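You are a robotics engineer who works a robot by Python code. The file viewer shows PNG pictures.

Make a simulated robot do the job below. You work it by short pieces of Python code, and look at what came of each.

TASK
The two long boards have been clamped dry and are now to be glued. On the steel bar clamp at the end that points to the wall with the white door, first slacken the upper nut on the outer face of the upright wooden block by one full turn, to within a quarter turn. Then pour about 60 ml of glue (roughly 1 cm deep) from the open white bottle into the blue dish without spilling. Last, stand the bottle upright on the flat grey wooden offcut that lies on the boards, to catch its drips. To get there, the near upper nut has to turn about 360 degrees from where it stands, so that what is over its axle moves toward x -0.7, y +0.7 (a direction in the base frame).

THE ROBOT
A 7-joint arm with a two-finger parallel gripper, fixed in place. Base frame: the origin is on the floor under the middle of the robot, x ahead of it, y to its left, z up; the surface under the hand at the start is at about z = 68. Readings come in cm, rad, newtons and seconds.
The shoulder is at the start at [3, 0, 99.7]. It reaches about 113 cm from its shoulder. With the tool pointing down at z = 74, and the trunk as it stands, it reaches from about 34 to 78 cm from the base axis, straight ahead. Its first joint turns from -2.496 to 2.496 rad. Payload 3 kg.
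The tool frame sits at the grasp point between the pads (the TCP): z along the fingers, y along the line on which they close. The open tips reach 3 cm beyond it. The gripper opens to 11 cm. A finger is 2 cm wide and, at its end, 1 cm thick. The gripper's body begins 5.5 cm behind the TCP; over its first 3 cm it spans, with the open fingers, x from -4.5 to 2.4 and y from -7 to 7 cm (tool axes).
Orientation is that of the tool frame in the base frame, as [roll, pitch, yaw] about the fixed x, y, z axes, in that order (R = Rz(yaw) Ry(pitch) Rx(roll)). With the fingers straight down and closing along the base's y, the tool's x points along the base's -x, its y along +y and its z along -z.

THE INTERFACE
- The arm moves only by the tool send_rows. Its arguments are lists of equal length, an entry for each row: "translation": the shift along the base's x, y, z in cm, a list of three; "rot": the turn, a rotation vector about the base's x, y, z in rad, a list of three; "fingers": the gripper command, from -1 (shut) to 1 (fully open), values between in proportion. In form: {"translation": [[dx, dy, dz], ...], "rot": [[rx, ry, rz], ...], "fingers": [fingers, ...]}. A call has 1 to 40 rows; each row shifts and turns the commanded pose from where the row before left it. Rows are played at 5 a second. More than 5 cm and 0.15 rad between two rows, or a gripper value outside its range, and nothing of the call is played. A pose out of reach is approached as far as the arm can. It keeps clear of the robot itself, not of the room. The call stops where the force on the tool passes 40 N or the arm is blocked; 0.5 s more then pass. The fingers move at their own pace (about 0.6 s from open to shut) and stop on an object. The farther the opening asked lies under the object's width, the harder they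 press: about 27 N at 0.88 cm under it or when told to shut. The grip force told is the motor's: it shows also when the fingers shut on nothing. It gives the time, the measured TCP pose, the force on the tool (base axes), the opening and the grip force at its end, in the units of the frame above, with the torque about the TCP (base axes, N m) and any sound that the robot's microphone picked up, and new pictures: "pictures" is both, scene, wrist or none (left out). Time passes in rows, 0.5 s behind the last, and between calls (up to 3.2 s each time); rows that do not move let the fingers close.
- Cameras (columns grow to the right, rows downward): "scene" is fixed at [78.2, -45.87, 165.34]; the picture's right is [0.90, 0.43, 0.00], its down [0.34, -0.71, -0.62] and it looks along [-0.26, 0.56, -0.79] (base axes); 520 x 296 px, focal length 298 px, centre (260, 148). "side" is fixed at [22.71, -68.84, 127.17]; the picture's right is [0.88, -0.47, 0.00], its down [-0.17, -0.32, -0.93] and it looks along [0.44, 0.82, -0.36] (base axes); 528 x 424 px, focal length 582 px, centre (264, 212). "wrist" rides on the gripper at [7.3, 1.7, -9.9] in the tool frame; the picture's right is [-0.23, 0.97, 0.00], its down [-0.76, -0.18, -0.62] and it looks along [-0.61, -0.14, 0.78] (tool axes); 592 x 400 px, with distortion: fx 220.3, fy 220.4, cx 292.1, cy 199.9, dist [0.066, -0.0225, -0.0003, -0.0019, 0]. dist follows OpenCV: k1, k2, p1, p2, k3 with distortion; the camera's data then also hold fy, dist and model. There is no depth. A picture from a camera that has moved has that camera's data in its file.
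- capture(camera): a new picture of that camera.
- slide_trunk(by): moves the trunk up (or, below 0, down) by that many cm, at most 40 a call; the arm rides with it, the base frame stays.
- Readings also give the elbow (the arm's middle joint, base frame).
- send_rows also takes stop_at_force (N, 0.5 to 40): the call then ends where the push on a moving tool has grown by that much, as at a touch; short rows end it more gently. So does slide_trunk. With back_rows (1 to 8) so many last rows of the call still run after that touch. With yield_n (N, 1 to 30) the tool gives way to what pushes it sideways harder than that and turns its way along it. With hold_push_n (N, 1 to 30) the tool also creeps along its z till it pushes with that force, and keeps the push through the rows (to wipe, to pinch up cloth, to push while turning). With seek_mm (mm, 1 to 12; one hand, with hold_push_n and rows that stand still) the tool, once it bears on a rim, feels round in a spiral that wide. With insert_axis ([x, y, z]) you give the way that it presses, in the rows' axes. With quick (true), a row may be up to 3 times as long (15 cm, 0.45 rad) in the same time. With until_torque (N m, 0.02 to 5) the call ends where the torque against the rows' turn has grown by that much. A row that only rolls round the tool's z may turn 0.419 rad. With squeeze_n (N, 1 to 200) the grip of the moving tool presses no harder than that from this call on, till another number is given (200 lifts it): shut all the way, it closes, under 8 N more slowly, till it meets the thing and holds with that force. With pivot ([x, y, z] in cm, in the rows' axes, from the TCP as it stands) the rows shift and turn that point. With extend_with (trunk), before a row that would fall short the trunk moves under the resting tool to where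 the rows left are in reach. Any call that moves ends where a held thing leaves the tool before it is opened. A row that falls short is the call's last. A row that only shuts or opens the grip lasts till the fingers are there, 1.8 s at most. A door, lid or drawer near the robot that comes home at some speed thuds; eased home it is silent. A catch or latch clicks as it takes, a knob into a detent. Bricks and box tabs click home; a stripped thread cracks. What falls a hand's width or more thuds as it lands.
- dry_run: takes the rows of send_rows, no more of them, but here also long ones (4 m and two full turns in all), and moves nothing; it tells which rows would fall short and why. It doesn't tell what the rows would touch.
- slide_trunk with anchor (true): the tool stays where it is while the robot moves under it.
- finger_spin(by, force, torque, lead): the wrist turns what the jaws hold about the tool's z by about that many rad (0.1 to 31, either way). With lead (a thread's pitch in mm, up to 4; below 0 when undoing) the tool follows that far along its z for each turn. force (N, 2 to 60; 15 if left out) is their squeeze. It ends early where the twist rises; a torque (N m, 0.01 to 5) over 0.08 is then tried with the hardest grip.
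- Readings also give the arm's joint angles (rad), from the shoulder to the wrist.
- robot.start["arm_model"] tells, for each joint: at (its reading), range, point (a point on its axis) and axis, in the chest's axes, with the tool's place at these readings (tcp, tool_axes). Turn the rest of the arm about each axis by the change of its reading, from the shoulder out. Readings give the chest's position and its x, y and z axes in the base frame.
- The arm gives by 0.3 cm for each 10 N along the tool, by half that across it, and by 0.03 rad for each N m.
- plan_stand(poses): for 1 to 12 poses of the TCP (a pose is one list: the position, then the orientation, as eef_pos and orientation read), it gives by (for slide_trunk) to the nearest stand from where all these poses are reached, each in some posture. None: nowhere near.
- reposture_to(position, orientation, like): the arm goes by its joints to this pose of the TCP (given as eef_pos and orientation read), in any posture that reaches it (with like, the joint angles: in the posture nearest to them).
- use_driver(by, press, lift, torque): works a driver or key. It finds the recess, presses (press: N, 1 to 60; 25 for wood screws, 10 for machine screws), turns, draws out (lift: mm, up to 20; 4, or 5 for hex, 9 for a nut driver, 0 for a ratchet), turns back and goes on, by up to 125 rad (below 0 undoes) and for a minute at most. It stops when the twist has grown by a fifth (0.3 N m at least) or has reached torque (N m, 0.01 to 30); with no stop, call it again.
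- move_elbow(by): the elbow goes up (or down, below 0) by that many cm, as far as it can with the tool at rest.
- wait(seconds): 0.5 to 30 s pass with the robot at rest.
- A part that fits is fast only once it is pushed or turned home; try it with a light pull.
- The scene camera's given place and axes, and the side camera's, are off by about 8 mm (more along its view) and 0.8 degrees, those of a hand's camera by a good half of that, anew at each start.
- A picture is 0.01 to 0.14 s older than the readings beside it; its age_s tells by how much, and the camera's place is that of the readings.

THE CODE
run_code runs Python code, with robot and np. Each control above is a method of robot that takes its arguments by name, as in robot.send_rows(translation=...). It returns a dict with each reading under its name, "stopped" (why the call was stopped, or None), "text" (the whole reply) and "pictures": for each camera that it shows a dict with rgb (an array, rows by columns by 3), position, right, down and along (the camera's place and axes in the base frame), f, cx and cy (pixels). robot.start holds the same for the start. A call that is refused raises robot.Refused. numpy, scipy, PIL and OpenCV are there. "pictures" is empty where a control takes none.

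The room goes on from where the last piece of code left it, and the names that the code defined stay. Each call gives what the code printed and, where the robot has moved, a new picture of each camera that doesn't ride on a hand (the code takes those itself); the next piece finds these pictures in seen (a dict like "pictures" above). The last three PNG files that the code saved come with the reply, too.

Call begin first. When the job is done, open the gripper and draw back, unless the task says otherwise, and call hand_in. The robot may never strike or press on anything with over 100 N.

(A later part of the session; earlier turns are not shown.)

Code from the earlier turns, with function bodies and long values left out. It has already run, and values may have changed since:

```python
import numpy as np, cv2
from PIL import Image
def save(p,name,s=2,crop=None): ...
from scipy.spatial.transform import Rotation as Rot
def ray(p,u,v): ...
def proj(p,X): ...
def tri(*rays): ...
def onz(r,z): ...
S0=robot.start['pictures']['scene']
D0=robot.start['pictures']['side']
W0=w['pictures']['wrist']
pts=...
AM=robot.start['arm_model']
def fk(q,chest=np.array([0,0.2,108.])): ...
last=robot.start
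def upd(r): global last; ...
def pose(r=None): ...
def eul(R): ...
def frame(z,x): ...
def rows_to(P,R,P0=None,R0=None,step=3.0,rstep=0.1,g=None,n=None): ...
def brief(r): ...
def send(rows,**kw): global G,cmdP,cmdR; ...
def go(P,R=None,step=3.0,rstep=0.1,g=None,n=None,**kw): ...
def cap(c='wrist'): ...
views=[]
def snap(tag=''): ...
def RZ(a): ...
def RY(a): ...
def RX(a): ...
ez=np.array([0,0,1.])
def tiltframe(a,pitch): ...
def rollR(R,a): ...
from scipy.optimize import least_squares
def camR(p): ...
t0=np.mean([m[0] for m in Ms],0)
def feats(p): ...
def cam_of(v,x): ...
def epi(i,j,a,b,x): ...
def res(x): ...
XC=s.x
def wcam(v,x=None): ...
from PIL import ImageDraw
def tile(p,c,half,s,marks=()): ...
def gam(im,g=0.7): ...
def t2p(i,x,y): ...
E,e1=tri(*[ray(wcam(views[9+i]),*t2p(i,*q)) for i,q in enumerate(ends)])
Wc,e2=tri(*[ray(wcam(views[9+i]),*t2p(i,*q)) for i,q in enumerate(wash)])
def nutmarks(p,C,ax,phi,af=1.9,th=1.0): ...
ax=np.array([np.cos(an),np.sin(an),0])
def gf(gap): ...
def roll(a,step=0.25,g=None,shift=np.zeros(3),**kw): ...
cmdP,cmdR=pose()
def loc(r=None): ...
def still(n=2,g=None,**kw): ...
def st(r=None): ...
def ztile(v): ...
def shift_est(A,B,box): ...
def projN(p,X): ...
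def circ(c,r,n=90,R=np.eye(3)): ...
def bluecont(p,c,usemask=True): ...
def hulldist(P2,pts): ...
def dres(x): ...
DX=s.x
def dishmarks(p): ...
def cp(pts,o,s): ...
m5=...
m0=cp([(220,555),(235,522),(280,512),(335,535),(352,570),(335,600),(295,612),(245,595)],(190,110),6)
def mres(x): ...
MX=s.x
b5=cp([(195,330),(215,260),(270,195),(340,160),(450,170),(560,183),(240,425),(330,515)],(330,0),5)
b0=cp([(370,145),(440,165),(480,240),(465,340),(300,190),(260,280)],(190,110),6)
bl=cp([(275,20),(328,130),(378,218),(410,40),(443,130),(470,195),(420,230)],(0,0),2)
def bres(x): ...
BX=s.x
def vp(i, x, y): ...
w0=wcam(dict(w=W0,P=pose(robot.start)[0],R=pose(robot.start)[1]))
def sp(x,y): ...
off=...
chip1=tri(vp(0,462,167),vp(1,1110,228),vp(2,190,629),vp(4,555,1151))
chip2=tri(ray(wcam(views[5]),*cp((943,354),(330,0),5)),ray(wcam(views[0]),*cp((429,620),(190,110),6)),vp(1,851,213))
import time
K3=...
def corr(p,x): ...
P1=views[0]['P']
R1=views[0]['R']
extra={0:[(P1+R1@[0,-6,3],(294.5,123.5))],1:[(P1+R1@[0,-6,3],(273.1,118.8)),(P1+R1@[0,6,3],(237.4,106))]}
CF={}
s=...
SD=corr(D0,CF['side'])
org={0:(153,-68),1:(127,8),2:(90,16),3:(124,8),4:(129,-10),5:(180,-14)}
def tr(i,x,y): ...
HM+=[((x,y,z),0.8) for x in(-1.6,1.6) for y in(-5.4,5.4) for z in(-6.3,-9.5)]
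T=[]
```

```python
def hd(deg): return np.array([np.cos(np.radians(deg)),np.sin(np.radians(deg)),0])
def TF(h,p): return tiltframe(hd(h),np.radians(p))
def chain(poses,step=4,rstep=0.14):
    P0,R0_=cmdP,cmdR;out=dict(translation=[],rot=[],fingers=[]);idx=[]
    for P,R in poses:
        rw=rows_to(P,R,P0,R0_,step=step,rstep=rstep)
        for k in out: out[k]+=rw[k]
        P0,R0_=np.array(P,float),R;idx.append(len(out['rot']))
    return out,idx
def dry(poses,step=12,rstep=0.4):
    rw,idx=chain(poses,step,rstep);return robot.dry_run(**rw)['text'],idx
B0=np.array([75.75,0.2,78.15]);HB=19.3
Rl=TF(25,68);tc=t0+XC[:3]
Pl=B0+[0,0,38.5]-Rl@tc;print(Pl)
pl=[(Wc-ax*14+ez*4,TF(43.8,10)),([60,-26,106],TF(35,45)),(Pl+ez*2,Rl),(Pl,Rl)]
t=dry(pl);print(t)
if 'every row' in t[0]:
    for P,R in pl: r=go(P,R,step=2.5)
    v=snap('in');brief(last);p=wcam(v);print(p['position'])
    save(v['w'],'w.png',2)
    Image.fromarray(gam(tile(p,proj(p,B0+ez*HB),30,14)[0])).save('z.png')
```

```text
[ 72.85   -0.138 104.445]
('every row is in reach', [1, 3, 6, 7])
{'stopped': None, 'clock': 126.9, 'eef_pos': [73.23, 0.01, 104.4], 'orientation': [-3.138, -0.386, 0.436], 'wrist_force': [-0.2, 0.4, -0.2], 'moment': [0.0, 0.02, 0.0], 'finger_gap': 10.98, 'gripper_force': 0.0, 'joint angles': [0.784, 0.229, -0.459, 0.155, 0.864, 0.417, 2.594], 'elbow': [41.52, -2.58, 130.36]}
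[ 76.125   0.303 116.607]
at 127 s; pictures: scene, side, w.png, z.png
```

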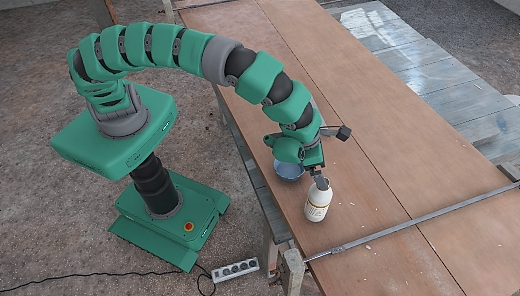

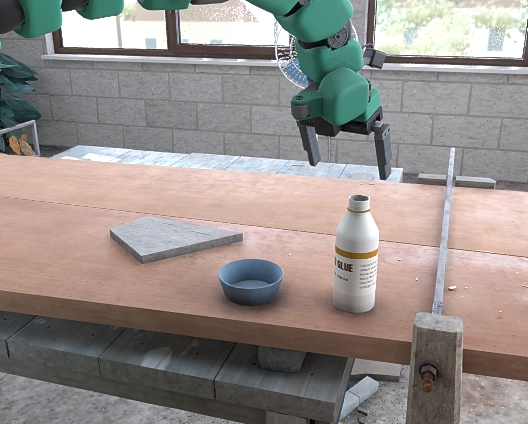

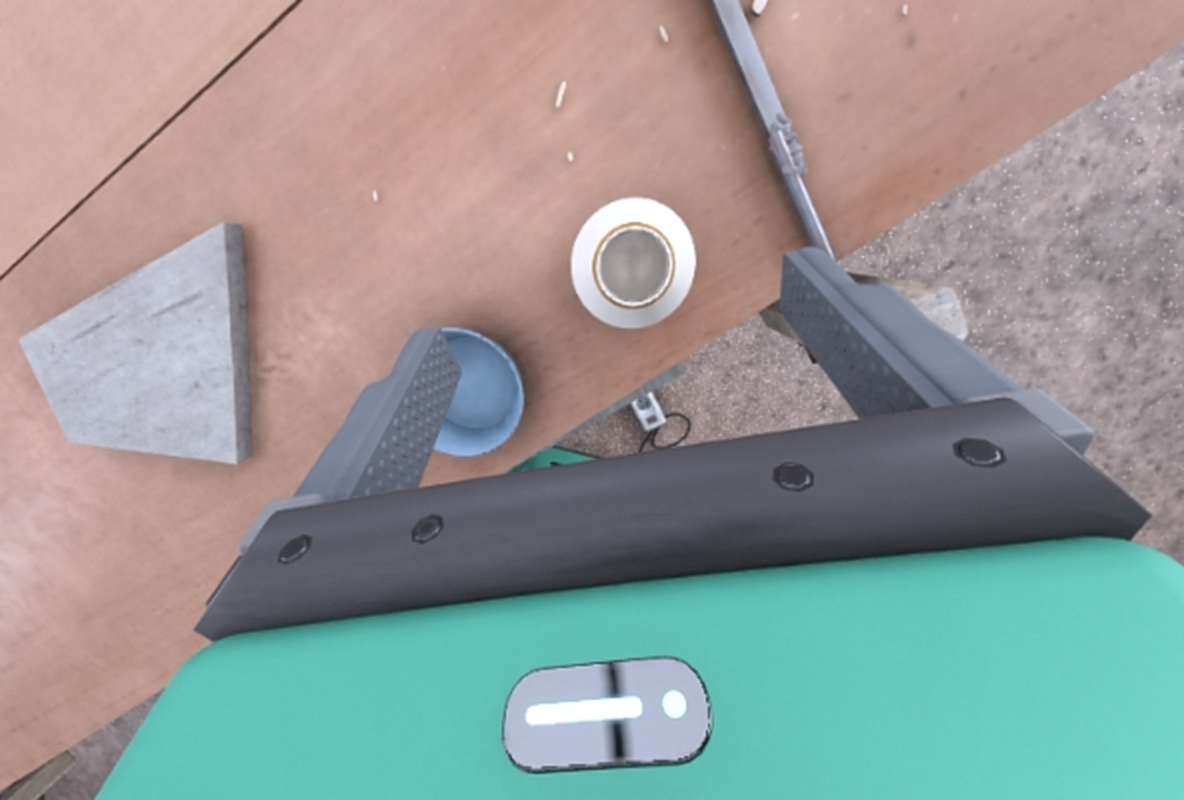

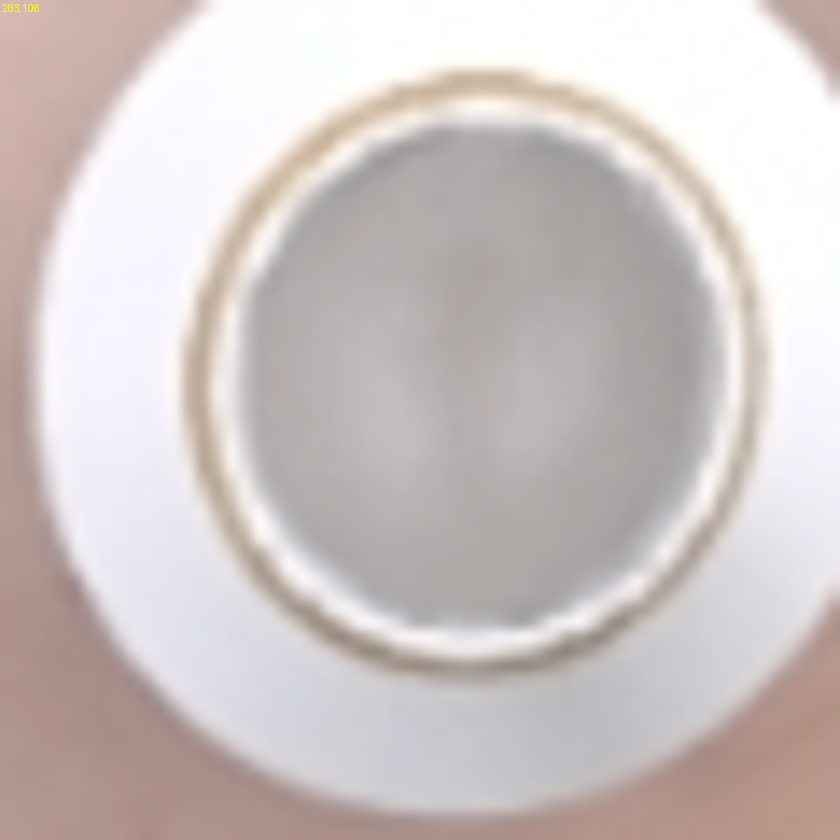

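```python
VA=v
mA=cp([(478,112),(620,150),(715,260),(740,380),(690,530),(590,620),(470,648),(330,605),(240,490),(222,380),(260,240),(350,145)],(283,106),14)
def mres(x): return np.concatenate([hulldist(projN(wcam(vv),circ(x[:3],x[3])),c) for vv,c in[(views[5],m5),(views[0],m0),(VA,mA)]])
s=least_squares(mres,MX);MX=s.x;print('mouth',MX,np.abs(s.fun).max())
def cylz(rr,c,rad):
    o,d=rr;oo=o[:2]-c[:2];A=d[:2]@d[:2];B=2*oo@d[:2];C=oo@oo-rad**2;t=(-B+np.sqrt(B*B-4*A*C))/2/A;return o+t*d
for q in cp([(745,400),(720,450),(680,490),(630,525)],(330,0),5): print(cylz(ray(wcam(views[5]),*q),MX,3.3))
r=go(Pl-hd(25)*7,step=2);v=snap('in2');p=wcam(v);VB=v
t,o=tile(p,proj(p,B0+ez*HB),30,14);print(o);Image.fromarray(gam(t)).save('z.png')
save(D0,'si.png',8,(320,185,400,320))
```

```text
mouth [76.03   0.009 96.747  1.595] 1.5301841410126737
[79.324 -0.188 92.013]
[79.16  -1.035 92.033]
[78.808 -1.771 91.793]
[78.242 -2.44  91.475]
(270, 4)
at 129 s; pictures: scene, side, z.png, si.png
```

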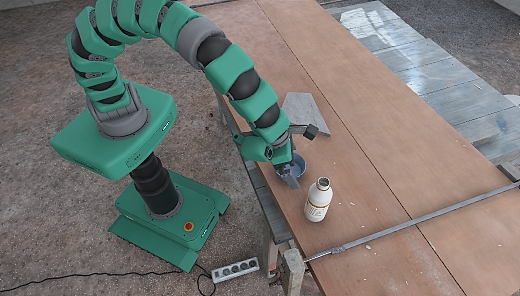

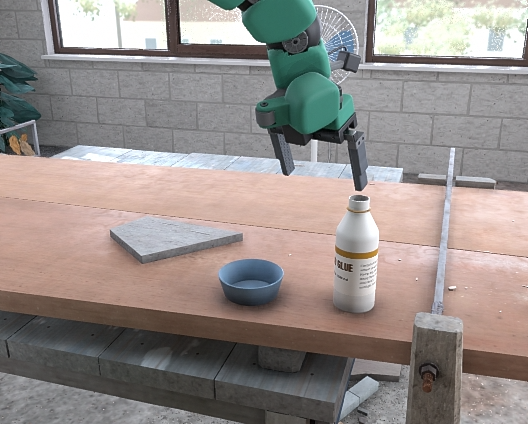

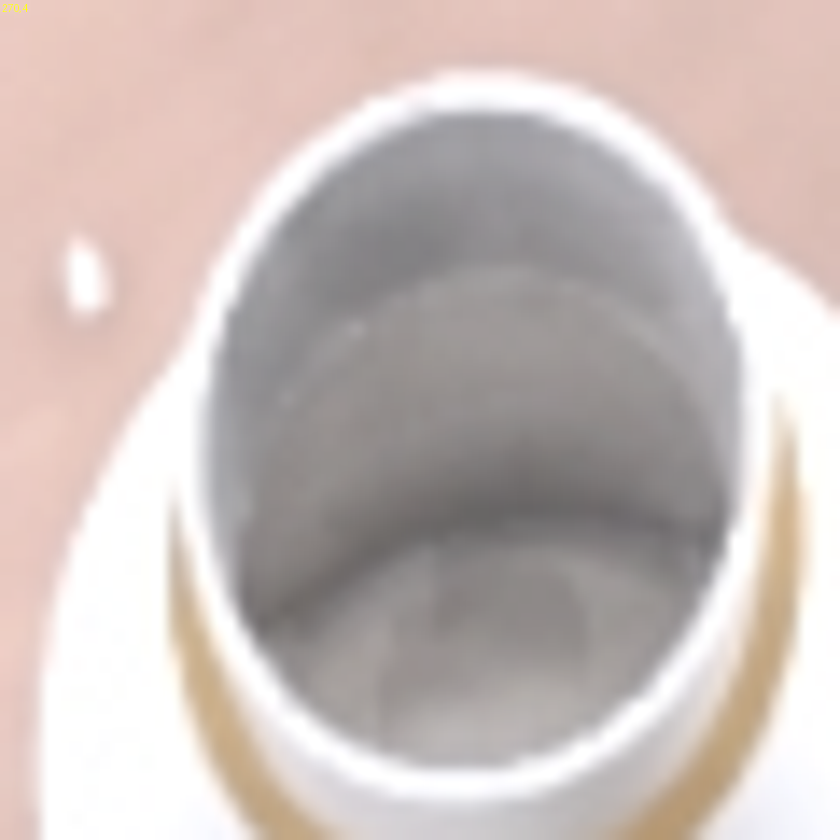

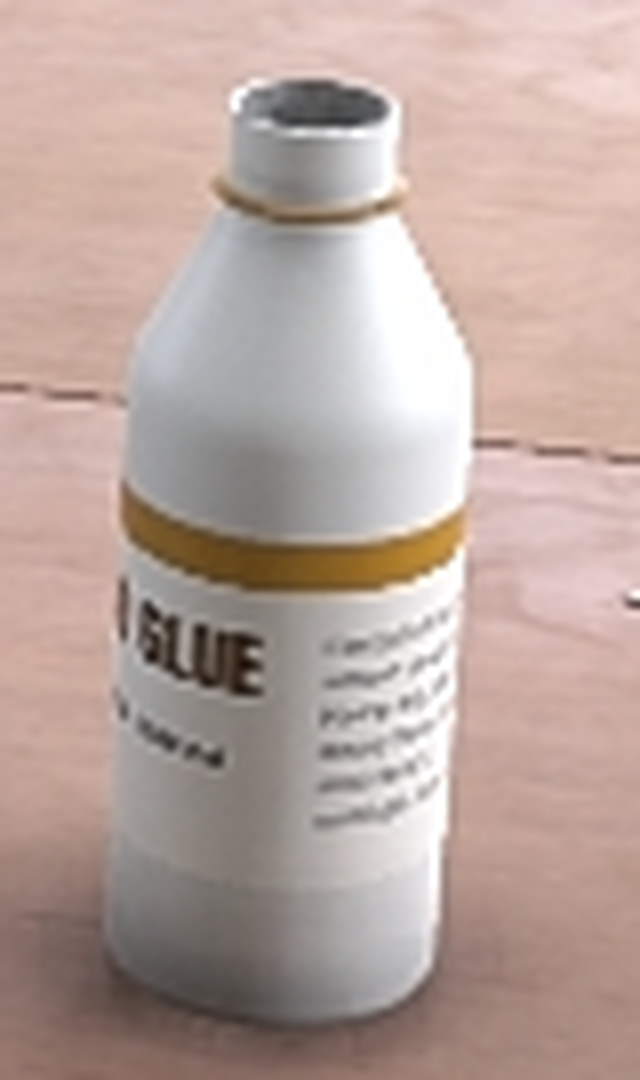

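```python
mB=cp([(485,70),(620,110),(725,230),(775,400),(735,600),(620,755),(470,800),(320,760),(215,620),(178,450),(210,280),(330,125)],(270,4),14)
def mres(x): return np.concatenate([hulldist(projN(wcam(vv),circ(x[:3],x[3])),c) for vv,c in[(views[5],m5),(views[0],m0),(VA,mA),(VB,mB)]])
s=least_squares(mres,MX);MX=s.x;print('mouth',MX,np.abs(s.fun).max())
for q in cp([(265,625),(400,545),(530,515),(700,540)],(270,4),14): print(cylz(ray(wcam(VB),*q),MX,3.25))
for q in cp([(290,395),(360,320),(500,265),(650,330)],(270,4),14): print('neck',cylz(ray(wcam(VB),*q),MX,1.45))
# refit fixed cams with new mouth
K3['mouth']=MX[:3]
for ci,(nm,p) in enumerate([('scene',S0),('side',D0)]):
    X=np.array([K3[k] for k in K3]+[e[0] for e in extra[ci]]);U=np.array([np.array(pts[k][ci])/3-0.5 for k in K3]+[e[1] for e in extra[ci]])
    s=least_squares(lambda x:np.r_[(projN(corr(p,x),X)-U).ravel()/0.5,x[:3]/0.8,x[3:]/0.014],np.zeros(6),loss='soft_l1');CF[nm]=s.x
    print(nm,s.x,(projN(corr(p,s.x),X)-U).round(1).tolist())
SC=corr(S0,CF['scene']);SD=corr(D0,CF['side'])
# profile
for a,b in [((230,105),(402,105)),((228,190),(400,192)),((205,235),(418,240)),((165,295),(447,300)),((130,365),(474,370)),((122,500),(467,510)),((104,935),(438,950))]:
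    out=[]
    for q in cp([a,b],(320,185),8):
        o,d=ray(SD,*q);t=((MX[:2]-o[:2])@d[:2])/(d[:2]@d[:2]);X=o+t*d;out.append((round(np.linalg.norm(X[:2]-MX[:2]),2),round(X[2],2)))
    print(out)
```

```text
mouth [75.97   0.027 96.771  1.595] 1.6401837817274991
[77.765  2.737 86.196]
[78.679  1.823 85.7  ]
[79.125  0.811 85.619]
[79.15  -0.645 85.902]
neck [76.521  1.369 94.971]
neck [76.983  1.065 94.865]
neck [77.388  0.329 94.874]
neck [77.282 -0.591 94.82 ]
scene [ 0.471  0.246  1.404 -0.002 -0.004  0.01 ] [[0.5, 0.6], [0.2, -0.5], [-0.2, -0.2], [0.1, 0.1], [0.1, 0.8], [-0.0, 2.4], [-0.8, -0.8], [-0.1, -0.8]]
side [ 0.627 -0.018 -0.371  0.012 -0.006  0.008] [[-0.0, -0.4], [-0.1, -1.4], [-0.2, -0.4], [-0.6, -0.2], [1.4, 1.6], [0.5, 1.2], [-0.9, -0.2], [-0.2, 0.2], [0.6, 0.2]]
[(np.float64(1.62), np.float64(96.66)), (np.float64(1.67), np.float64(96.83))]
[(np.float64(1.59), np.float64(94.9)), (np.float64(1.73), np.float64(95.03))]
[(np.float64(2.0), np.float64(93.94)), (np.float64(2.13), np.float64(94.06))]
[(np.float64(2.73), np.float64(92.64)), (np.float64(2.75), np.float64(92.85))]
[(np.float64(3.37), np.float64(91.12)), (np.float64(3.36), np.float64(91.42))]
[(np.float64(3.43), np.float64(88.17)), (np.float64(3.4), np.float64(88.4))]
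[(np.float64(3.48), np.float64(78.22)), (np.float64(3.39), np.float64(78.44))]
at 129 s; pictures: none, as the robot has not moved
```

```python
JD=[([-0.873,0.106,-0.058,0.473,0.138,0.312,0.827],[30.81,35.83,108.42],108.01,[18.95,23.02,149.27]),
([-0.374,0.244,0.129,0.239,-0.194,0.478,0.223],[64.1,12.05,112.25],108.01,[41.87,7.01,144.29]),
([-0.464,0.274,0.147,0.304,-0.225,0.363,-0.548],[62.0,17.89,100.18],108.01,[43.78,11.37,138.15]),
([-0.599,0.335,0.225,0.195,-0.154,0.532,0.264],[59.83,19.99,100.14],108.01,[46.35,13.66,134.14]),
([0.23,0.428,0.504,0.192,0.639,0.476,0.937],[59.72,-33.92,90.29],107.63,[33.46,-33.93,119.29]),
([0.298,0.559,0.419,0.166,1.173,0.552,0.756],[62.49,-31.14,81.0],106.58,[35.92,-34.4,105.8]),
([0.66,0.632,0.168,0.138,1.492,0.59,0.693],[63.34,-30.27,78.15],107.16,[34.09,-37.26,96.79]),
([0.833,0.527,0.065,0.23,1.433,0.557,0.627],[63.09,-30.36,78.08],97.59,[33.82,-39.61,97.72]),
([0.681,0.524,0.03,0.237,1.625,0.511,0.618],[71.94,-21.83,78.73],97.59,[40.96,-32.97,97.62]),
([0.784,0.229,-0.459,0.155,0.864,0.417,2.594],[73.23,0.01,104.4],97.59,[41.52,-2.58,130.36]),
(last['joint angles'],last['eef_pos'],last['chest position'][2],last['elbow'])]
def fk2(q,cz,L,off7=np.zeros(3)):
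    R=RZ(-q[0]);p=np.array([3.0,0,cz-8.35]);pts=[]
    def adv(l):
        nonlocal p
        p=p+R[:,2]*l;pts.append(p)
    adv(L[0])
    for k in range(3): R=R@RY(q[1]);adv(L[1] if k<2 else L[2])
    for k in range(2): R=R@RX(q[2]);adv(L[3] if k<1 else L[4])
    for k in range(4): R=R@RY(q[3]);adv(L[5] if k<3 else L[6])
    R=R@RZ(q[4])
    for k in range(3): R=R@RY(q[5]);adv(L[7] if k<2 else L[8])
    R=R@RZ(q[6])
    return p,R,np.array(pts)
L0=np.array([15,7,5,6,6,7,12,7,20.])
s=least_squares(lambda L:np.r_[np.concatenate([fk2(q,cz,L)[0]-P for q,P,cz,e in JD]),(L-L0)*0.01],L0);LL=s.x;print(LL,np.abs(s.fun).max())
p,R,pp=fk2(last['joint angles'],last['chest position'][2],LL);print(R.T@pose()[1],pp,last['elbow'])
def prof(h): return np.interp(h,[0,0.2,13.0,14.5,15.8,16.7,18.6],[3.0,3.28,3.28,2.62,1.95,1.47,1.47])
hs=np.arange(0.25,18.6,0.05)
def retained(th,head=0):
    rr=prof(hs);lipz=18.6*np.cos(th)-1.47*np.sin(th)+head
    d=np.clip((lipz-hs*np.cos(th))/np.sin(th)/rr,-1,1)
    return np.sum(rr**2*(np.pi-np.arccos(d)+d*np.sqrt(1-d*d)))*0.05
print([(a,round(retained(np.radians(a)))) for a in range(70,96,2)],np.sum(np.pi*prof(hs[hs<7.65])**2)*0.05)
```

```text
[ 8.143  7.381  5.967  9.004  5.901  7.454 12.684  7.513 19.134] 0.3288387439436917
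[[ 1.     0.002  0.003]
 [-0.002  1.     0.001]
 [-0.003 -0.001  1.   ]] [[  3.      0.     97.143]
 [  3.797  -0.664 104.451]
 [  5.374  -1.98  111.541]
 [  7.256  -3.548 116.983]
 [ 12.288  -2.73  124.404]
 [ 16.39   -0.209 127.815]
 [ 22.848   1.599 131.07 ]
 [ 30.043   1.877 132.999]
 [ 37.375   0.604 133.439]
 [ 49.04   -4.023 131.594]
 [ 55.372  -5.616 127.88 ]
 [ 60.173  -5.823 122.104]
 [ 66.652  -2.736 104.367]] [36.66, 0.62, 133.65]
[(70, 427), (72, 410), (74, 388), (76, 360), (78, 327), (80, 291), (82, 254), (84, 216), (86, 179), (88, 143), (90, 108), (92, 76), (94, 48)] 251.79890251263416
at 129 s; pictures: none, as the robot has not moved
```

```python
LIM=np.array(AM['range']);SCL=np.array([1,3,2,4,1,3,1.])
def ik(P,R,q0,cz,wmid=0.03):
    mid=LIM.mean(1);hw=(LIM[:,1]-LIM[:,0])/2
    def f(q):
        p,Rq,_=fk2(q,cz,LL)
        return np.r_[(p-P),20*Rot.from_matrix(Rq@R.T).as_rotvec(),0.15*(q-q0)*SCL,wmid*10*((q-mid)/hw)**5]
    s=least_squares(f,np.clip(q0,LIM[:,0]+1e-3,LIM[:,1]-1e-3),bounds=(LIM[:,0],LIM[:,1]),max_nfev=40)
    return s.x,np.linalg.norm(s.fun[:6])
def margin(q): return np.min(np.minimum(q-LIM[:,0],LIM[:,1]-q)*SCL)
B0=np.array([75.97,0.03,78.15]);HB=18.6;DC=np.array([DX[0],DX[1],0]);GH=7.8
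def pourpose(uh,beta,side,phi,th,lipz,lipoff=1.0,flip=False):
    u=hd(uh);h=uh+side*(90-beta);Rg=TF(h,phi)
    if flip: Rg=Rg@RZ(np.pi)
    Q=Rot.from_rotvec(np.cross(ez,u)*np.radians(th)).as_matrix()
    lip=DC+ez*lipz-u*lipoff
    return lip-Q@(ez*(HB-GH)+u*1.6),Q@Rg
def segd(X,a,b):
    t=np.clip((X-a)@(b-a)/((b-a)@(b-a)),0,1);return np.linalg.norm(X-a-t*(b-a))
def vis(q,cz,P,R,cam):
    pp=fk2(q,cz,LL)[2];sp=[(P+R@np.array(c),r) for c,r in HM]+[(x,7) for x in pp[4:-1]]+[((pp[-5]+pp[-4])/2,7)]
    return min(segd(c,cam,DC+ez*79.5)-r for c,r in sp)
def low(q,cz,P,R):
    pp=fk2(q,cz,LL)[2];return min([(P+R@np.array(c))[2]-r for c,r in HM]+[x[2]-6.5 for x in pp[4:-1]])-78.15
seeds=[np.array([0,0.25,0,0.35,a,b,c]) for a,b,c in[(1.5,.3,1),(-1.5,.3,-1),(0,-.2,0),(0,.2,2.5),(0,.2,-2.5),(2.5,.3,0),(-2.5,.3,0),(1.5,-.3,-1.5),(-1.5,-.3,1.5)]]
t_=time.time()
for side,uhs in((1,(-135,-110,-90,-65,-40,-20)),(-1,(70,90,115,135))):
  for uh in uhs:
    beta=25 if side==1 else 15
    P,R=pourpose(uh,beta,side,25,85,86.3);best=[]
    for q0 in seeds:
        q,e=ik(P,R,q0,100)
        if e>0.5: continue
        qs=[q];ok=True
        for th in(60,30,0):
            P2,R2=pourpose(uh,beta,side,25,th,86.3+ (85-th)*0.17);q2,e=ik(P2,R2,qs[-1],100);qs.append(q2);ok&=e<0.5
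        if ok: best.append((min(margin(x) for x in qs),qs))
    best.sort(key=lambda b:-b[0])
    for m,qs in best[:2]: print(side,uh,'m %.2f'%m,qs[0].round(2),qs[-1].round(2),'vis %.1f %.1f low %.1f'%(vis(qs[0],100,P,R,SD['position']),vis(qs[0],100,P,R,SC['position']),low(qs[0],100,P,R)))
print(time.time()-t_)
```

```text
1 -135 m 0.58 [-0.31  0.33 -0.31  0.42 -1.66  0.24  1.31] [-0.56  0.38 -0.05  0.3  -1.01  0.49 -0.79] vis 9.1 8.4 low 5.5
1 -135 m 0.57 [-0.28  0.33 -0.34  0.41 -1.61  0.24  1.3 ] [-0.54  0.38 -0.07  0.29 -0.99  0.49 -0.79] vis 9.1 8.4 low 5.5
1 -110 m 0.36 [-0.3   0.28 -0.4   0.52 -2.51  0.26  2.09] [-0.53  0.31 -0.14  0.44 -1.31  0.34 -0.54] vis 8.2 7.9 low 5.5
1 -110 m 0.21 [-0.44  0.29 -0.1   0.54 -2.66  0.32  1.75] [-0.6   0.31 -0.05  0.44 -1.42  0.36 -0.52] vis 8.2 7.9 low 5.5
1 -90 m 0.00 [-0.23  0.26 -0.59  0.59 -2.86  0.37  2.57] [-0.42  0.26 -0.35  0.52 -1.66  0.22 -0.08] vis 7.0 7.1 low 5.5
1 -65 m 0.11 [-0.16  0.27  0.39  0.58 -1.04 -0.24 -1.89] [-0.37  0.24 -0.42  0.62  0.54 -0.3  -2.44] vis 5.0 5.7 low 5.5
1 -65 m 0.11 [-0.15  0.27  0.35  0.58 -1.02 -0.26 -1.84] [-0.37  0.24 -0.42  0.62  0.54 -0.29 -2.44] vis 5.0 5.7 low 5.5
1 -40 m 0.05 [-0.09  0.29  0.43  0.51  0.99  0.23  2.01] [-0.06  0.23  0.25  0.63  2.67  0.35 -0.44] vis 3.4 3.6 low 5.5
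1 -40 m 0.05 [0.08 0.29 0.09 0.53 1.52 0.34 1.85] [-0.06  0.23  0.18  0.63  2.69  0.36 -0.33] vis 3.4 3.6 low 5.5
1 -20 m 0.29 [-0.04  0.31  0.31  0.44  0.7   0.37  2.22] [ 0.03  0.25  0.4   0.57  1.92  0.2  -0.27] vis -0.3 1.7 low 5.5
1 -20 m 0.26 [ 0.22  0.32 -0.04  0.45  1.19  0.43  2.05] [ 0.12  0.24  0.09  0.58  2.12  0.33 -0.  ] vis -0.3 1.7 low 5.5
-1 70 m 0.08 [-0.3   0.31 -0.45  0.54 -1.33  0.26 -1.57] [-0.32  0.23 -0.28  0.63 -2.62  0.33  0.47] vis 4.7 7.9 low 4.5
-1 70 m 0.08 [-0.4   0.31 -0.22  0.55 -1.62  0.35 -1.54] [-0.32  0.23 -0.24  0.63 -2.63  0.34  0.41] vis 4.7 7.9 low 4.5
-1 90 m 0.06 [-0.23  0.31 -0.4   0.59  1.06 -0.33  2.03] [-0.06  0.23  0.38  0.63 -0.36 -0.34  2.46] vis 0.6 5.2 low 4.5
-1 90 m 0.06 [-0.23  0.31 -0.38  0.59  1.05 -0.33  2.02] [-0.06  0.23  0.38  0.63 -0.37 -0.34  2.46] vis 0.6 5.2 low 4.5
-1 115 m 0.12 [-0.06  0.3   0.39  0.59  2.74  0.44 -2.16] [ 0.01  0.25  0.41  0.55  1.92  0.2  -0.2 ] vis 0.5 1.4 low 4.5
-1 115 m 0.11 [-0.06  0.3   0.4   0.59 -0.41 -0.44  0.97] [-0.02  0.25  0.48  0.54 -1.27 -0.17  2.89] vis 0.5 1.4 low 4.5
-1 135 m 0.38 [ 0.08  0.32  0.16  0.53  2.48  0.38 -1.72] [0.16 0.29 0.12 0.47 1.49 0.32 0.43] vis -3.6 0.4 low 4.5
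-1 135 m 0.38 [-0.06  0.31  0.44  0.51  2.24  0.31 -1.93] [0.11 0.29 0.19 0.46 1.4  0.3  0.44] vis -3.6 0.4 low 4.5
14.944450378417969
at 129 s; pictures: none, as the robot has not moved
```

```python
PHI=27;GH=8.0;AH=0.8
def grip_pose(Bb,h):
    R=TF(h,PHI);return np.array(Bb)+ez*GH-R[:,2]*AH,R
UH=-130;BETA=22;U=hd(UH);HP=UH+90-BETA
def lipz(th): t=np.radians(th);return max(85.5,81.2+18.6*np.cos(t)+1.8*np.sin(t))
OC=np.array([55.8,39.8,79.75])
def pp_(th,lz=None,lipoff=1.0):
    Q=Rot.from_rotvec(np.cross(ez,U)*np.radians(th)).as_matrix();Rg=TF(HP,PHI)
    lip=DC+ez*(lipz(th) if lz is None else lz)-U*lipoff
    return lip-Q@(ez*(HB-GH)+U*1.6+Rg[:,2]*AH),Q@Rg
for cz in (98,104):
  for hp in (-8,-20):
    q=np.array([-0.3,0.35,0,0.3,-1.8,0.25,-0.5]);print('cz',cz,'pick heading',hp)
    Pg,Rg=grip_pose(B0,hp)
    seq=[('pre',(Pg-Rg[:,2]*12+ez*5,Rg)),('pick',(Pg,Rg)),('lift',(Pg+ez*9,Rg))]+[('th%d'%th,pp_(th)) for th in(20,50,70,82,90,50)]+[('place',grip_pose(OC,-15)),('ret',(grip_pose(OC,-15)[0]-TF(-15,PHI)[:,2]*10,TF(-15,PHI)))]
    for nm,(P,R) in seq:
        q,e=ik(P,R,q,cz);q,e=ik(P,R,q,cz)
        dd=min(np.hypot(max(0,np.linalg.norm((P+R@np.array(c))[:2]-DC[:2])-5.6),max(0,(P+R@np.array(c))[2]-82.15))-r for c,r in HM)
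        print(' ',nm,P.round(1),q.round(2),'e %.2f m %.2f low %.1f dish %.1f'%(e,margin(q),low(q,cz,P,R),dd))
```

```text
cz 98 pick heading -8
  pre [64.7  1.6 97. ] [-0.14  0.15  0.06  0.6  -2.81  0.28 -0.22] e 0.02 m 0.06 low 15.5 dish 14.0
  pick [75.3  0.1 86.5] [ 0.17  0.28 -0.39  0.47 -2.73  0.22  0.39] e 0.01 m 0.13 low 5.0 dish 2.9
  lift [75.3  0.1 95.5] [-0.02  0.23 -0.09  0.49 -2.82  0.19 -0.02] e 0.02 m 0.05 low 14.0 dish 10.6
  th20 [66.  16.6 90.3] [-0.73  0.31  0.1   0.36 -1.33  0.39 -0.46] e 0.00 m 0.87 low 10.0 dish 8.5
  th50 [68.5 19.5 89.4] [-0.65  0.29  0.06  0.41 -1.61  0.3   0.25] e 0.00 m 0.95 low 8.2 dish 7.3
  th70 [69.3 20.4 87.5] [-0.55  0.3  -0.04  0.45 -1.92  0.28  0.95] e 0.00 m 0.79 low 5.7 dish 4.7
  th82 [69.3 20.5 86. ] [-0.45  0.31 -0.18  0.47 -2.02  0.28  1.43] e 0.00 m 0.72 low 3.9 dish 3.6
  th90 [69.2 20.4 87.4] [-0.37  0.3  -0.31  0.48 -2.01  0.27  1.7 ] e 0.00 m 0.65 low 5.1 dish 3.7
  th50 [68.5 19.5 89.4] [-0.53  0.3  -0.07  0.41 -1.43  0.27  0.24] e 0.00 m 0.95 low 8.2 dish 7.3
  place [55.1 40.  88.1] [-0.92  0.31 -0.13  0.42 -1.39  0.31 -0.6 ] e 0.00 m 0.90 low 6.6 dish 23.9
  ret [46.5 42.3 92.7] [-1.09  0.27 -0.13  0.45 -1.22  0.34 -0.65] e 0.00 m 0.80 low 11.2 dish 31.9
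cz 98 pick heading -20
  pre [65.3  3.9 97. ] [-0.27  0.17 -0.11  0.56 -2.29  0.24 -0.14] e 0.01 m 0.32 low 15.5 dish 12.6
  pick [75.3  0.3 86.5] [ 0.05  0.3  -0.32  0.45 -2.26  0.2  -0.01] e 0.00 m 0.61 low 5.0 dish 1.1
  lift [75.3  0.3 95.5] [ 0.08  0.23 -0.35  0.45 -2.17  0.13 -0.08] e 0.00 m 0.56 low 14.0 dish 10.0
  th20 [66.  16.6 90.3] [-0.51  0.31 -0.11  0.36 -1.04  0.36 -0.5 ] e 0.00 m 0.95 low 10.0 dish 8.5
  th50 [68.5 19.5 89.4] [-0.4   0.29 -0.22  0.4  -1.21  0.25  0.19] e 0.00 m 0.82 low 8.2 dish 7.3
  th70 [69.3 20.4 87.5] [-0.3   0.3  -0.35  0.43 -1.52  0.2   0.95] e 0.00 m 0.56 low 5.7 dish 4.7
  th82 [69.3 20.5 86. ] [-0.3   0.31 -0.38  0.45 -1.8   0.23  1.46] e 0.00 m 0.50 low 3.9 dish 3.6
  th90 [69.2 20.4 87.4] [-0.31  0.3  -0.38  0.47 -1.93  0.25  1.72] e 0.00 m 0.50 low 5.1 dish 3.7
  th50 [68.5 19.5 89.4] [-0.5   0.3  -0.11  0.41 -1.37  0.26  0.23] e 0.00 m 0.96 low 8.2 dish 7.3
  place [55.1 40.  88.1] [-0.89  0.31 -0.16  0.42 -1.35  0.31 -0.61] e 0.00 m 0.91 low 6.6 dish 23.9
  ret [46.5 42.3 92.7] [-1.07  0.27 -0.16  0.44 -1.18  0.33 -0.67] e 0.00 m 0.81 low 11.2 dish 31.9
cz 104 pick heading -8
  pre [64.7  1.6 97. ] [-0.12  0.2  -0.19  0.6  -2.81  0.3   0.3 ] e 0.02 m 0.05 low 15.5 dish 14.0
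  pick [75.3  0.1 86.5] [ 0.25  0.33 -0.45  0.45 -2.61  0.24  0.35] e 0.01 m 0.25 low 5.0 dish 2.9
  lift [75.3  0.1 95.5] [ 0.17  0.26 -0.4   0.47 -2.78  0.2   0.44] e 0.02 m 0.08 low 14.0 dish 10.6
  th20 [66.  16.6 90.3] [-0.57  0.35 -0.06  0.36 -1.17  0.36 -0.37] e 0.00 m 0.88 low 10.0 dish 8.5
  th50 [68.5 19.5 89.4] [-0.46  0.34 -0.16  0.4  -1.41  0.26  0.37] e 0.00 m 0.93 low 8.2 dish 7.3
  th70 [69.3 20.4 87.5] [-0.34  0.34 -0.3   0.42 -1.69  0.24  1.08] e 0.00 m 0.66 low 5.7 dish 4.7
  th82 [69.3 20.5 86. ] [-0.29  0.36 -0.36  0.44 -1.85  0.26  1.51] e 0.00 m 0.53 low 3.9 dish 3.6
  th90 [69.2 20.4 87.4] [-0.29  0.35 -0.38  0.45 -1.94  0.29  1.75] e 0.00 m 0.50 low 5.1 dish 3.7
  th50 [68.5 19.5 89.4] [-0.47  0.34 -0.14  0.4  -1.43  0.26  0.37] e 0.00 m 0.93 low 8.2 dish 7.3
  place [55.1 40.  88.1] [-0.86  0.35 -0.18  0.41 -1.39  0.31 -0.5 ] e 0.00 m 0.88 low 6.6 dish 23.9
  ret [46.5 42.3 92.7] [-1.05  0.31 -0.18  0.44 -1.21  0.32 -0.54] e 0.00 m 0.83 low 11.2 dish 31.9
cz 104 pick heading -20
  pre [65.3  3.9 97. ] [-0.25  0.22 -0.18  0.57 -2.33  0.26  0.08] e 0.01 m 0.31 low 15.5 dish 12.6
  pick [75.3  0.3 86.5] [ 0.11  0.34 -0.36  0.43 -2.22  0.22  0.02] e 0.00 m 0.53 low 5.0 dish 1.1
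  lift [75.3  0.3 95.5] [ 0.11  0.27 -0.39  0.45 -2.2   0.16  0.02] e 0.00 m 0.48 low 14.0 dish 10.0
  th20 [66.  16.6 90.3] [-0.48  0.35 -0.14  0.35 -1.06  0.35 -0.4 ] e 0.00 m 0.88 low 10.0 dish 8.5
  th50 [68.5 19.5 89.4] [-0.36  0.33 -0.27  0.39 -1.25  0.25  0.32] e 0.00 m 0.72 low 8.2 dish 7.3
  th70 [69.3 20.4 87.5] [-0.28  0.34 -0.36  0.42 -1.59  0.23  1.06] e 0.00 m 0.53 low 5.7 dish 4.7
  th82 [69.3 20.5 86. ] [-0.27  0.36 -0.38  0.43 -1.83  0.26  1.5 ] e 0.00 m 0.50 low 3.9 dish 3.6
  th90 [69.2 20.4 87.4] [-0.29  0.35 -0.38  0.45 -1.94  0.28  1.75] e 0.00 m 0.49 low 5.1 dish 3.7
  th50 [68.5 19.5 89.4] [-0.47  0.34 -0.15  0.4  -1.43  0.26  0.37] e 0.00 m 0.93 low 8.2 dish 7.3
  place [55.1 40.  88.1] [-0.86  0.35 -0.18  0.41 -1.38  0.31 -0.5 ] e 0.00 m 0.88 low 6.6 dish 23.9
  ret [46.5 42.3 92.7] [-1.05  0.31 -0.18  0.44 -1.21  0.32 -0.54] e 0.00 m 0.83 low 11.2 dish 31.9
at 129 s; pictures: none, as the robot has not moved
```

```python
PHI=32;GH=8.6;AH=1.2;HPK=-18
Pg,Rg=grip_pose(B0,HPK)
Ph=np.array([58,12,110.])
pl=[(Ph,TF(25,90)),(Ph,TF(125,90)),(Ph,TF(225,90)),(Ph,TF(315,90)),(Ph+[2,0,-4],TF(-40,55))]
print(dry(pl))
def js(): print('q',last['joint angles'],'P',last['eef_pos'],'trunk',last['chest position'][2],'err',np.round(pose()[0]-cmdP,2),np.degrees(Rot.from_matrix(pose()[1]@cmdR.T).as_rotvec()).round(2),'F',last.get('mean force',last['wrist_force']),'M',last['moment'],'gap',last['finger_gap'],last['gripper_force'])
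for P,R in pl[:3]:
    r=go(P,R,rstep=0.14);js()
print(dry(pl[3:]))
```

```text
('every row is in reach', [2, 7, 12, 16, 18])
q [0.675, 0.119, -0.504, 0.152, 0.946, 0.593, 2.827] P [58.23, 12.23, 110.04] trunk 97.08 err [0.23 0.23 0.04] [-0.01 -0.19 -0.42] F [0.8, 0.4, -0.2] M [-0.05, 0.0, 0.02] gap 10.98 0.0
q [0.782, 0.108, -0.548, 0.129, 1.044, 0.599, 1.089] P [58.03, 12.23, 109.97] trunk 98.07 err [ 0.03  0.23 -0.03] [-0.02  0.23  0.19] F [0.3, 0.6, 0.0] M [-0.03, 0.0, 0.02] gap 10.98 0.0
q [0.822, 0.091, -0.585, 0.136, 1.117, 0.583, -0.681] P [58.12, 12.34, 110.1] trunk 100.08 err [0.12 0.34 0.1 ] [-0.35 -0.11  0.07] F [-0.2, 0.0, -0.3] M [0.01, -0.01, 0.01] gap 10.98 0.0
('every row is in reach', [4, 6])
at 136 s; pictures: scene, side
```

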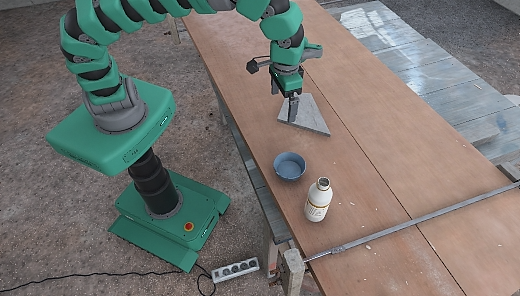

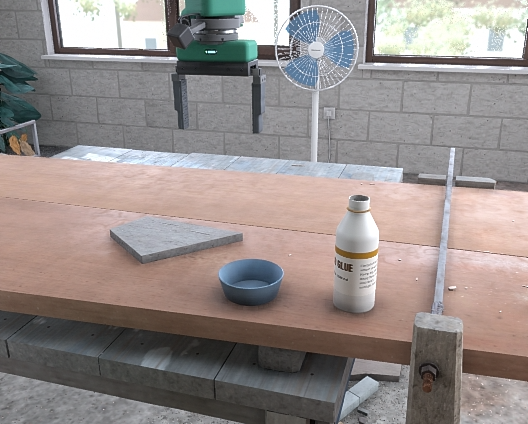

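```python
Pq=np.array([62,12,111.]);Rq=TF(-55,50)
q,e=ik(Pq,Rq,np.array([-0.55,0.2,0,0.35,-1.0,0.35,-1.0]),100);print(q,e)
q0=np.array(last['joint angles'])
for a in np.linspace(0,1,6): print(fk2(q0+(q-q0)*a,100,LL)[0])
r=upd(robot.reposture_to(position=Pq.tolist(),orientation=eul(Rq),like=q.tolist()));cmdP,cmdR=Pq,Rq;print(r['text']);js()
```

```text
[-0.571  0.179  0.056  0.337 -0.831  0.43  -1.415] 0.0014360002176207725
[ 58.303  12.389 110.024]
[ 59.963  10.361 116.96 ]
[ 60.376   7.935 120.224]
[ 60.656   6.453 119.678]
[ 61.311   7.396 116.295]
[ 62.  12. 111.]
clock: 141.3
eef_pos: [62.82, 10.65, 121.11]
orientation: [-2.914, -0.705, -1.191]
wrist_force: [1.6, -2.9, -0.1]
moment: [0.22, 0.04, 0.06]
finger_gap: 10.98
gripper_force: 0.1
joint angles: [0.031, 0.129, -0.351, 0.257, -0.045, 0.443, -1.655]
elbow: [28.85, 18.41, 141.58]
trunk travel left (down, up): [-29.6, 19.4]
chest position: [0.11, -0.07, 100.1]
chest axes: [[1.0, 0.0, -0.0005], [0.0, 1.0, 0.0002], [0.0005, -0.0002, 1.0]]
q [0.031, 0.129, -0.351, 0.257, -0.045, 0.443, -1.655] P [62.82, 10.65, 121.11] trunk 100.1 err [ 0.82 -1.35 10.11] [ 4.39 -8.94 -4.79] F [1.6, -2.9, -0.1] M [0.22, 0.04, 0.06] gap 10.98 0.1
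at 141 s; pictures: scene, side
```

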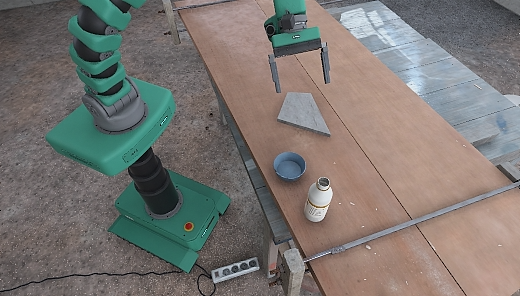

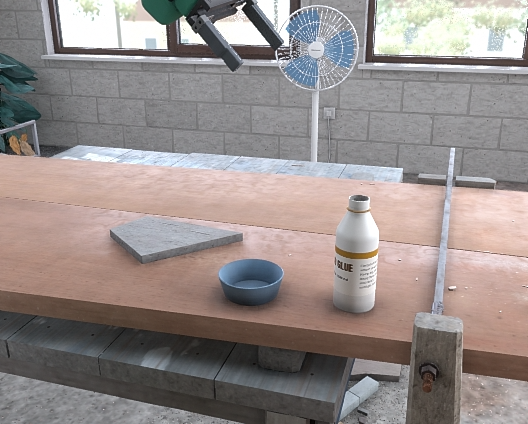

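```python
print(r['stopped'])
r=upd(robot.wait(seconds=2));print(r['text']);js()
```

```text
None
clock: 143.3
eef_pos: [61.92, 12.08, 111.07]
orientation: [-3.138, -0.699, -0.96]
wrist_force: [-0.2, 0.1, -0.1]
mean force: [0.25, -0.7, -0.83]
moment: [0.01, -0.04, 0.0]
finger_gap: 10.98
gripper_force: 0.0
joint angles: [-0.546, 0.178, 0.037, 0.339, -0.799, 0.424, -1.417]
elbow: [33.61, 16.04, 139.9]
trunk travel left (down, up): [-29.6, 19.4]
chest position: [0.12, -0.06, 100.09]
chest axes: [[1.0, 0.0, -0.0005], [0.0, 1.0, 0.0], [0.0005, 0.0, 1.0]]
q [-0.546, 0.178, 0.037, 0.339, -0.799, 0.424, -1.417] P [61.92, 12.08, 111.07] trunk 100.09 err [-0.08  0.08  0.07] [ 0.05 -0.16  0.13] F [0.25, -0.7, -0.83] M [0.01, -0.04, 0.0] gap 10.98 0.0
at 143 s; pictures: scene, side
```

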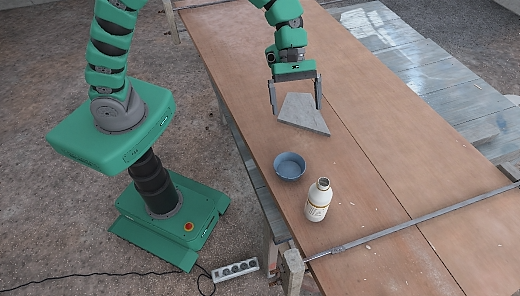

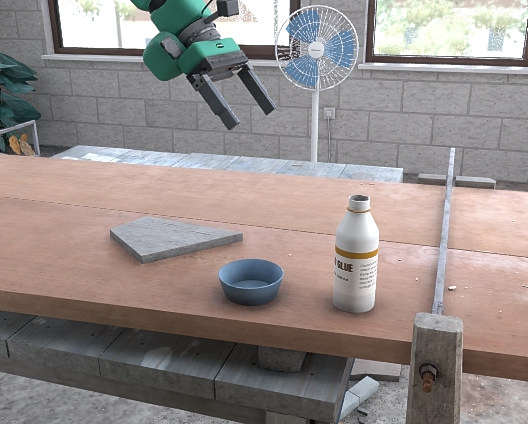

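```python
Dref=[cap('side')['rgb'].astype(float) for k in range(4)]
pl=[(pp_(20)[0]+ez*8,pp_(20)[1]),pp_(40),pp_(60),pp_(75),pp_(84)]
t=dry(pl+[pp_(92),pp_(60),(pp_(20)[0]+ez*8,pp_(20)[1]),(Pg-Rg[:,2]*11+ez*3,Rg),(Pg,Rg),(Pg+ez*9,Rg)]);print(t)
if 'every row' in t[0]:
    for P,R in pl:
        r=go(P,R,step=2,rstep=0.09,g=gf(6.8));js()
    v=snap('reh');VR=v
    r=upd(robot.wait(seconds=10));js()
    save(v['side'],'si.png',4,(130,140,400,340));save(v['scene'],'sc.png',5,(210,60,390,230));save(v['w'],'w.png',2)
```

```text
('every row is in reach', [2, 3, 4, 5, 6, 7, 9, 11, 14, 16, 17])
q [-0.415, 0.257, -0.185, 0.354, -0.785, 0.346, -0.747] P [65.76, 16.65, 99.28] trunk 99.24 err [0.06 0.01 0.11] [ 0.1   0.09 -0.01] F [-0.8, -0.6, -0.1] M [0.04, -0.02, 0.0] gap 6.83 0.1
q [-0.241, 0.276, -0.377, 0.382, -0.757, 0.215, -0.223] P [67.28, 18.52, 90.63] trunk 99.24 err [-0.01 -0.01 -0.08] [-0.33  0.03  0.17] F [-0.2, 0.0, 0.5] M [-0.01, 0.03, 0.02] gap 6.83 0.1
q [-0.054, 0.25, -0.6, 0.389, -0.74, 0.12, 0.312] P [68.32, 19.73, 89.15] trunk 98.89 err [ 0.03 -0.    0.06] [ 0.21 -0.09 -0.19] F [-0.2, 0.3, -1.0] M [-0.01, 0.01, 0.01] gap 6.83 0.0
q [-0.068, 0.264, -0.642, 0.422, -1.504, 0.124, 1.365] P [68.68, 20.11, 87.36] trunk 98.9 err [0.09 0.03 0.12] [ 0.01 -0.18  0.35] F [-0.3, -0.2, 0.1] M [0.0, -0.01, 0.03] gap 6.83 0.0
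q [-0.099, 0.281, -0.637, 0.443, -1.766, 0.168, 1.775] P [68.6, 20.21, 86.52] trunk 98.9 err [0.04 0.16 0.03] [-0.1   0.1  -0.05] F [0.4, -0.6, 0.1] M [0.02, -0.05, 0.02] gap 6.83 0.2
q [-0.099, 0.281, -0.637, 0.443, -1.765, 0.168, 1.773] P [68.6, 20.17, 86.53] trunk 98.9 err [0.04 0.12 0.04] [-0.21  0.12 -0.05] F [0.04, 0.03, 0.03] M [0.06, 0.04, 0.03] gap 6.83 0.0
at 161 s; pictures: scene, side, si.png, sc.png, w.png
```

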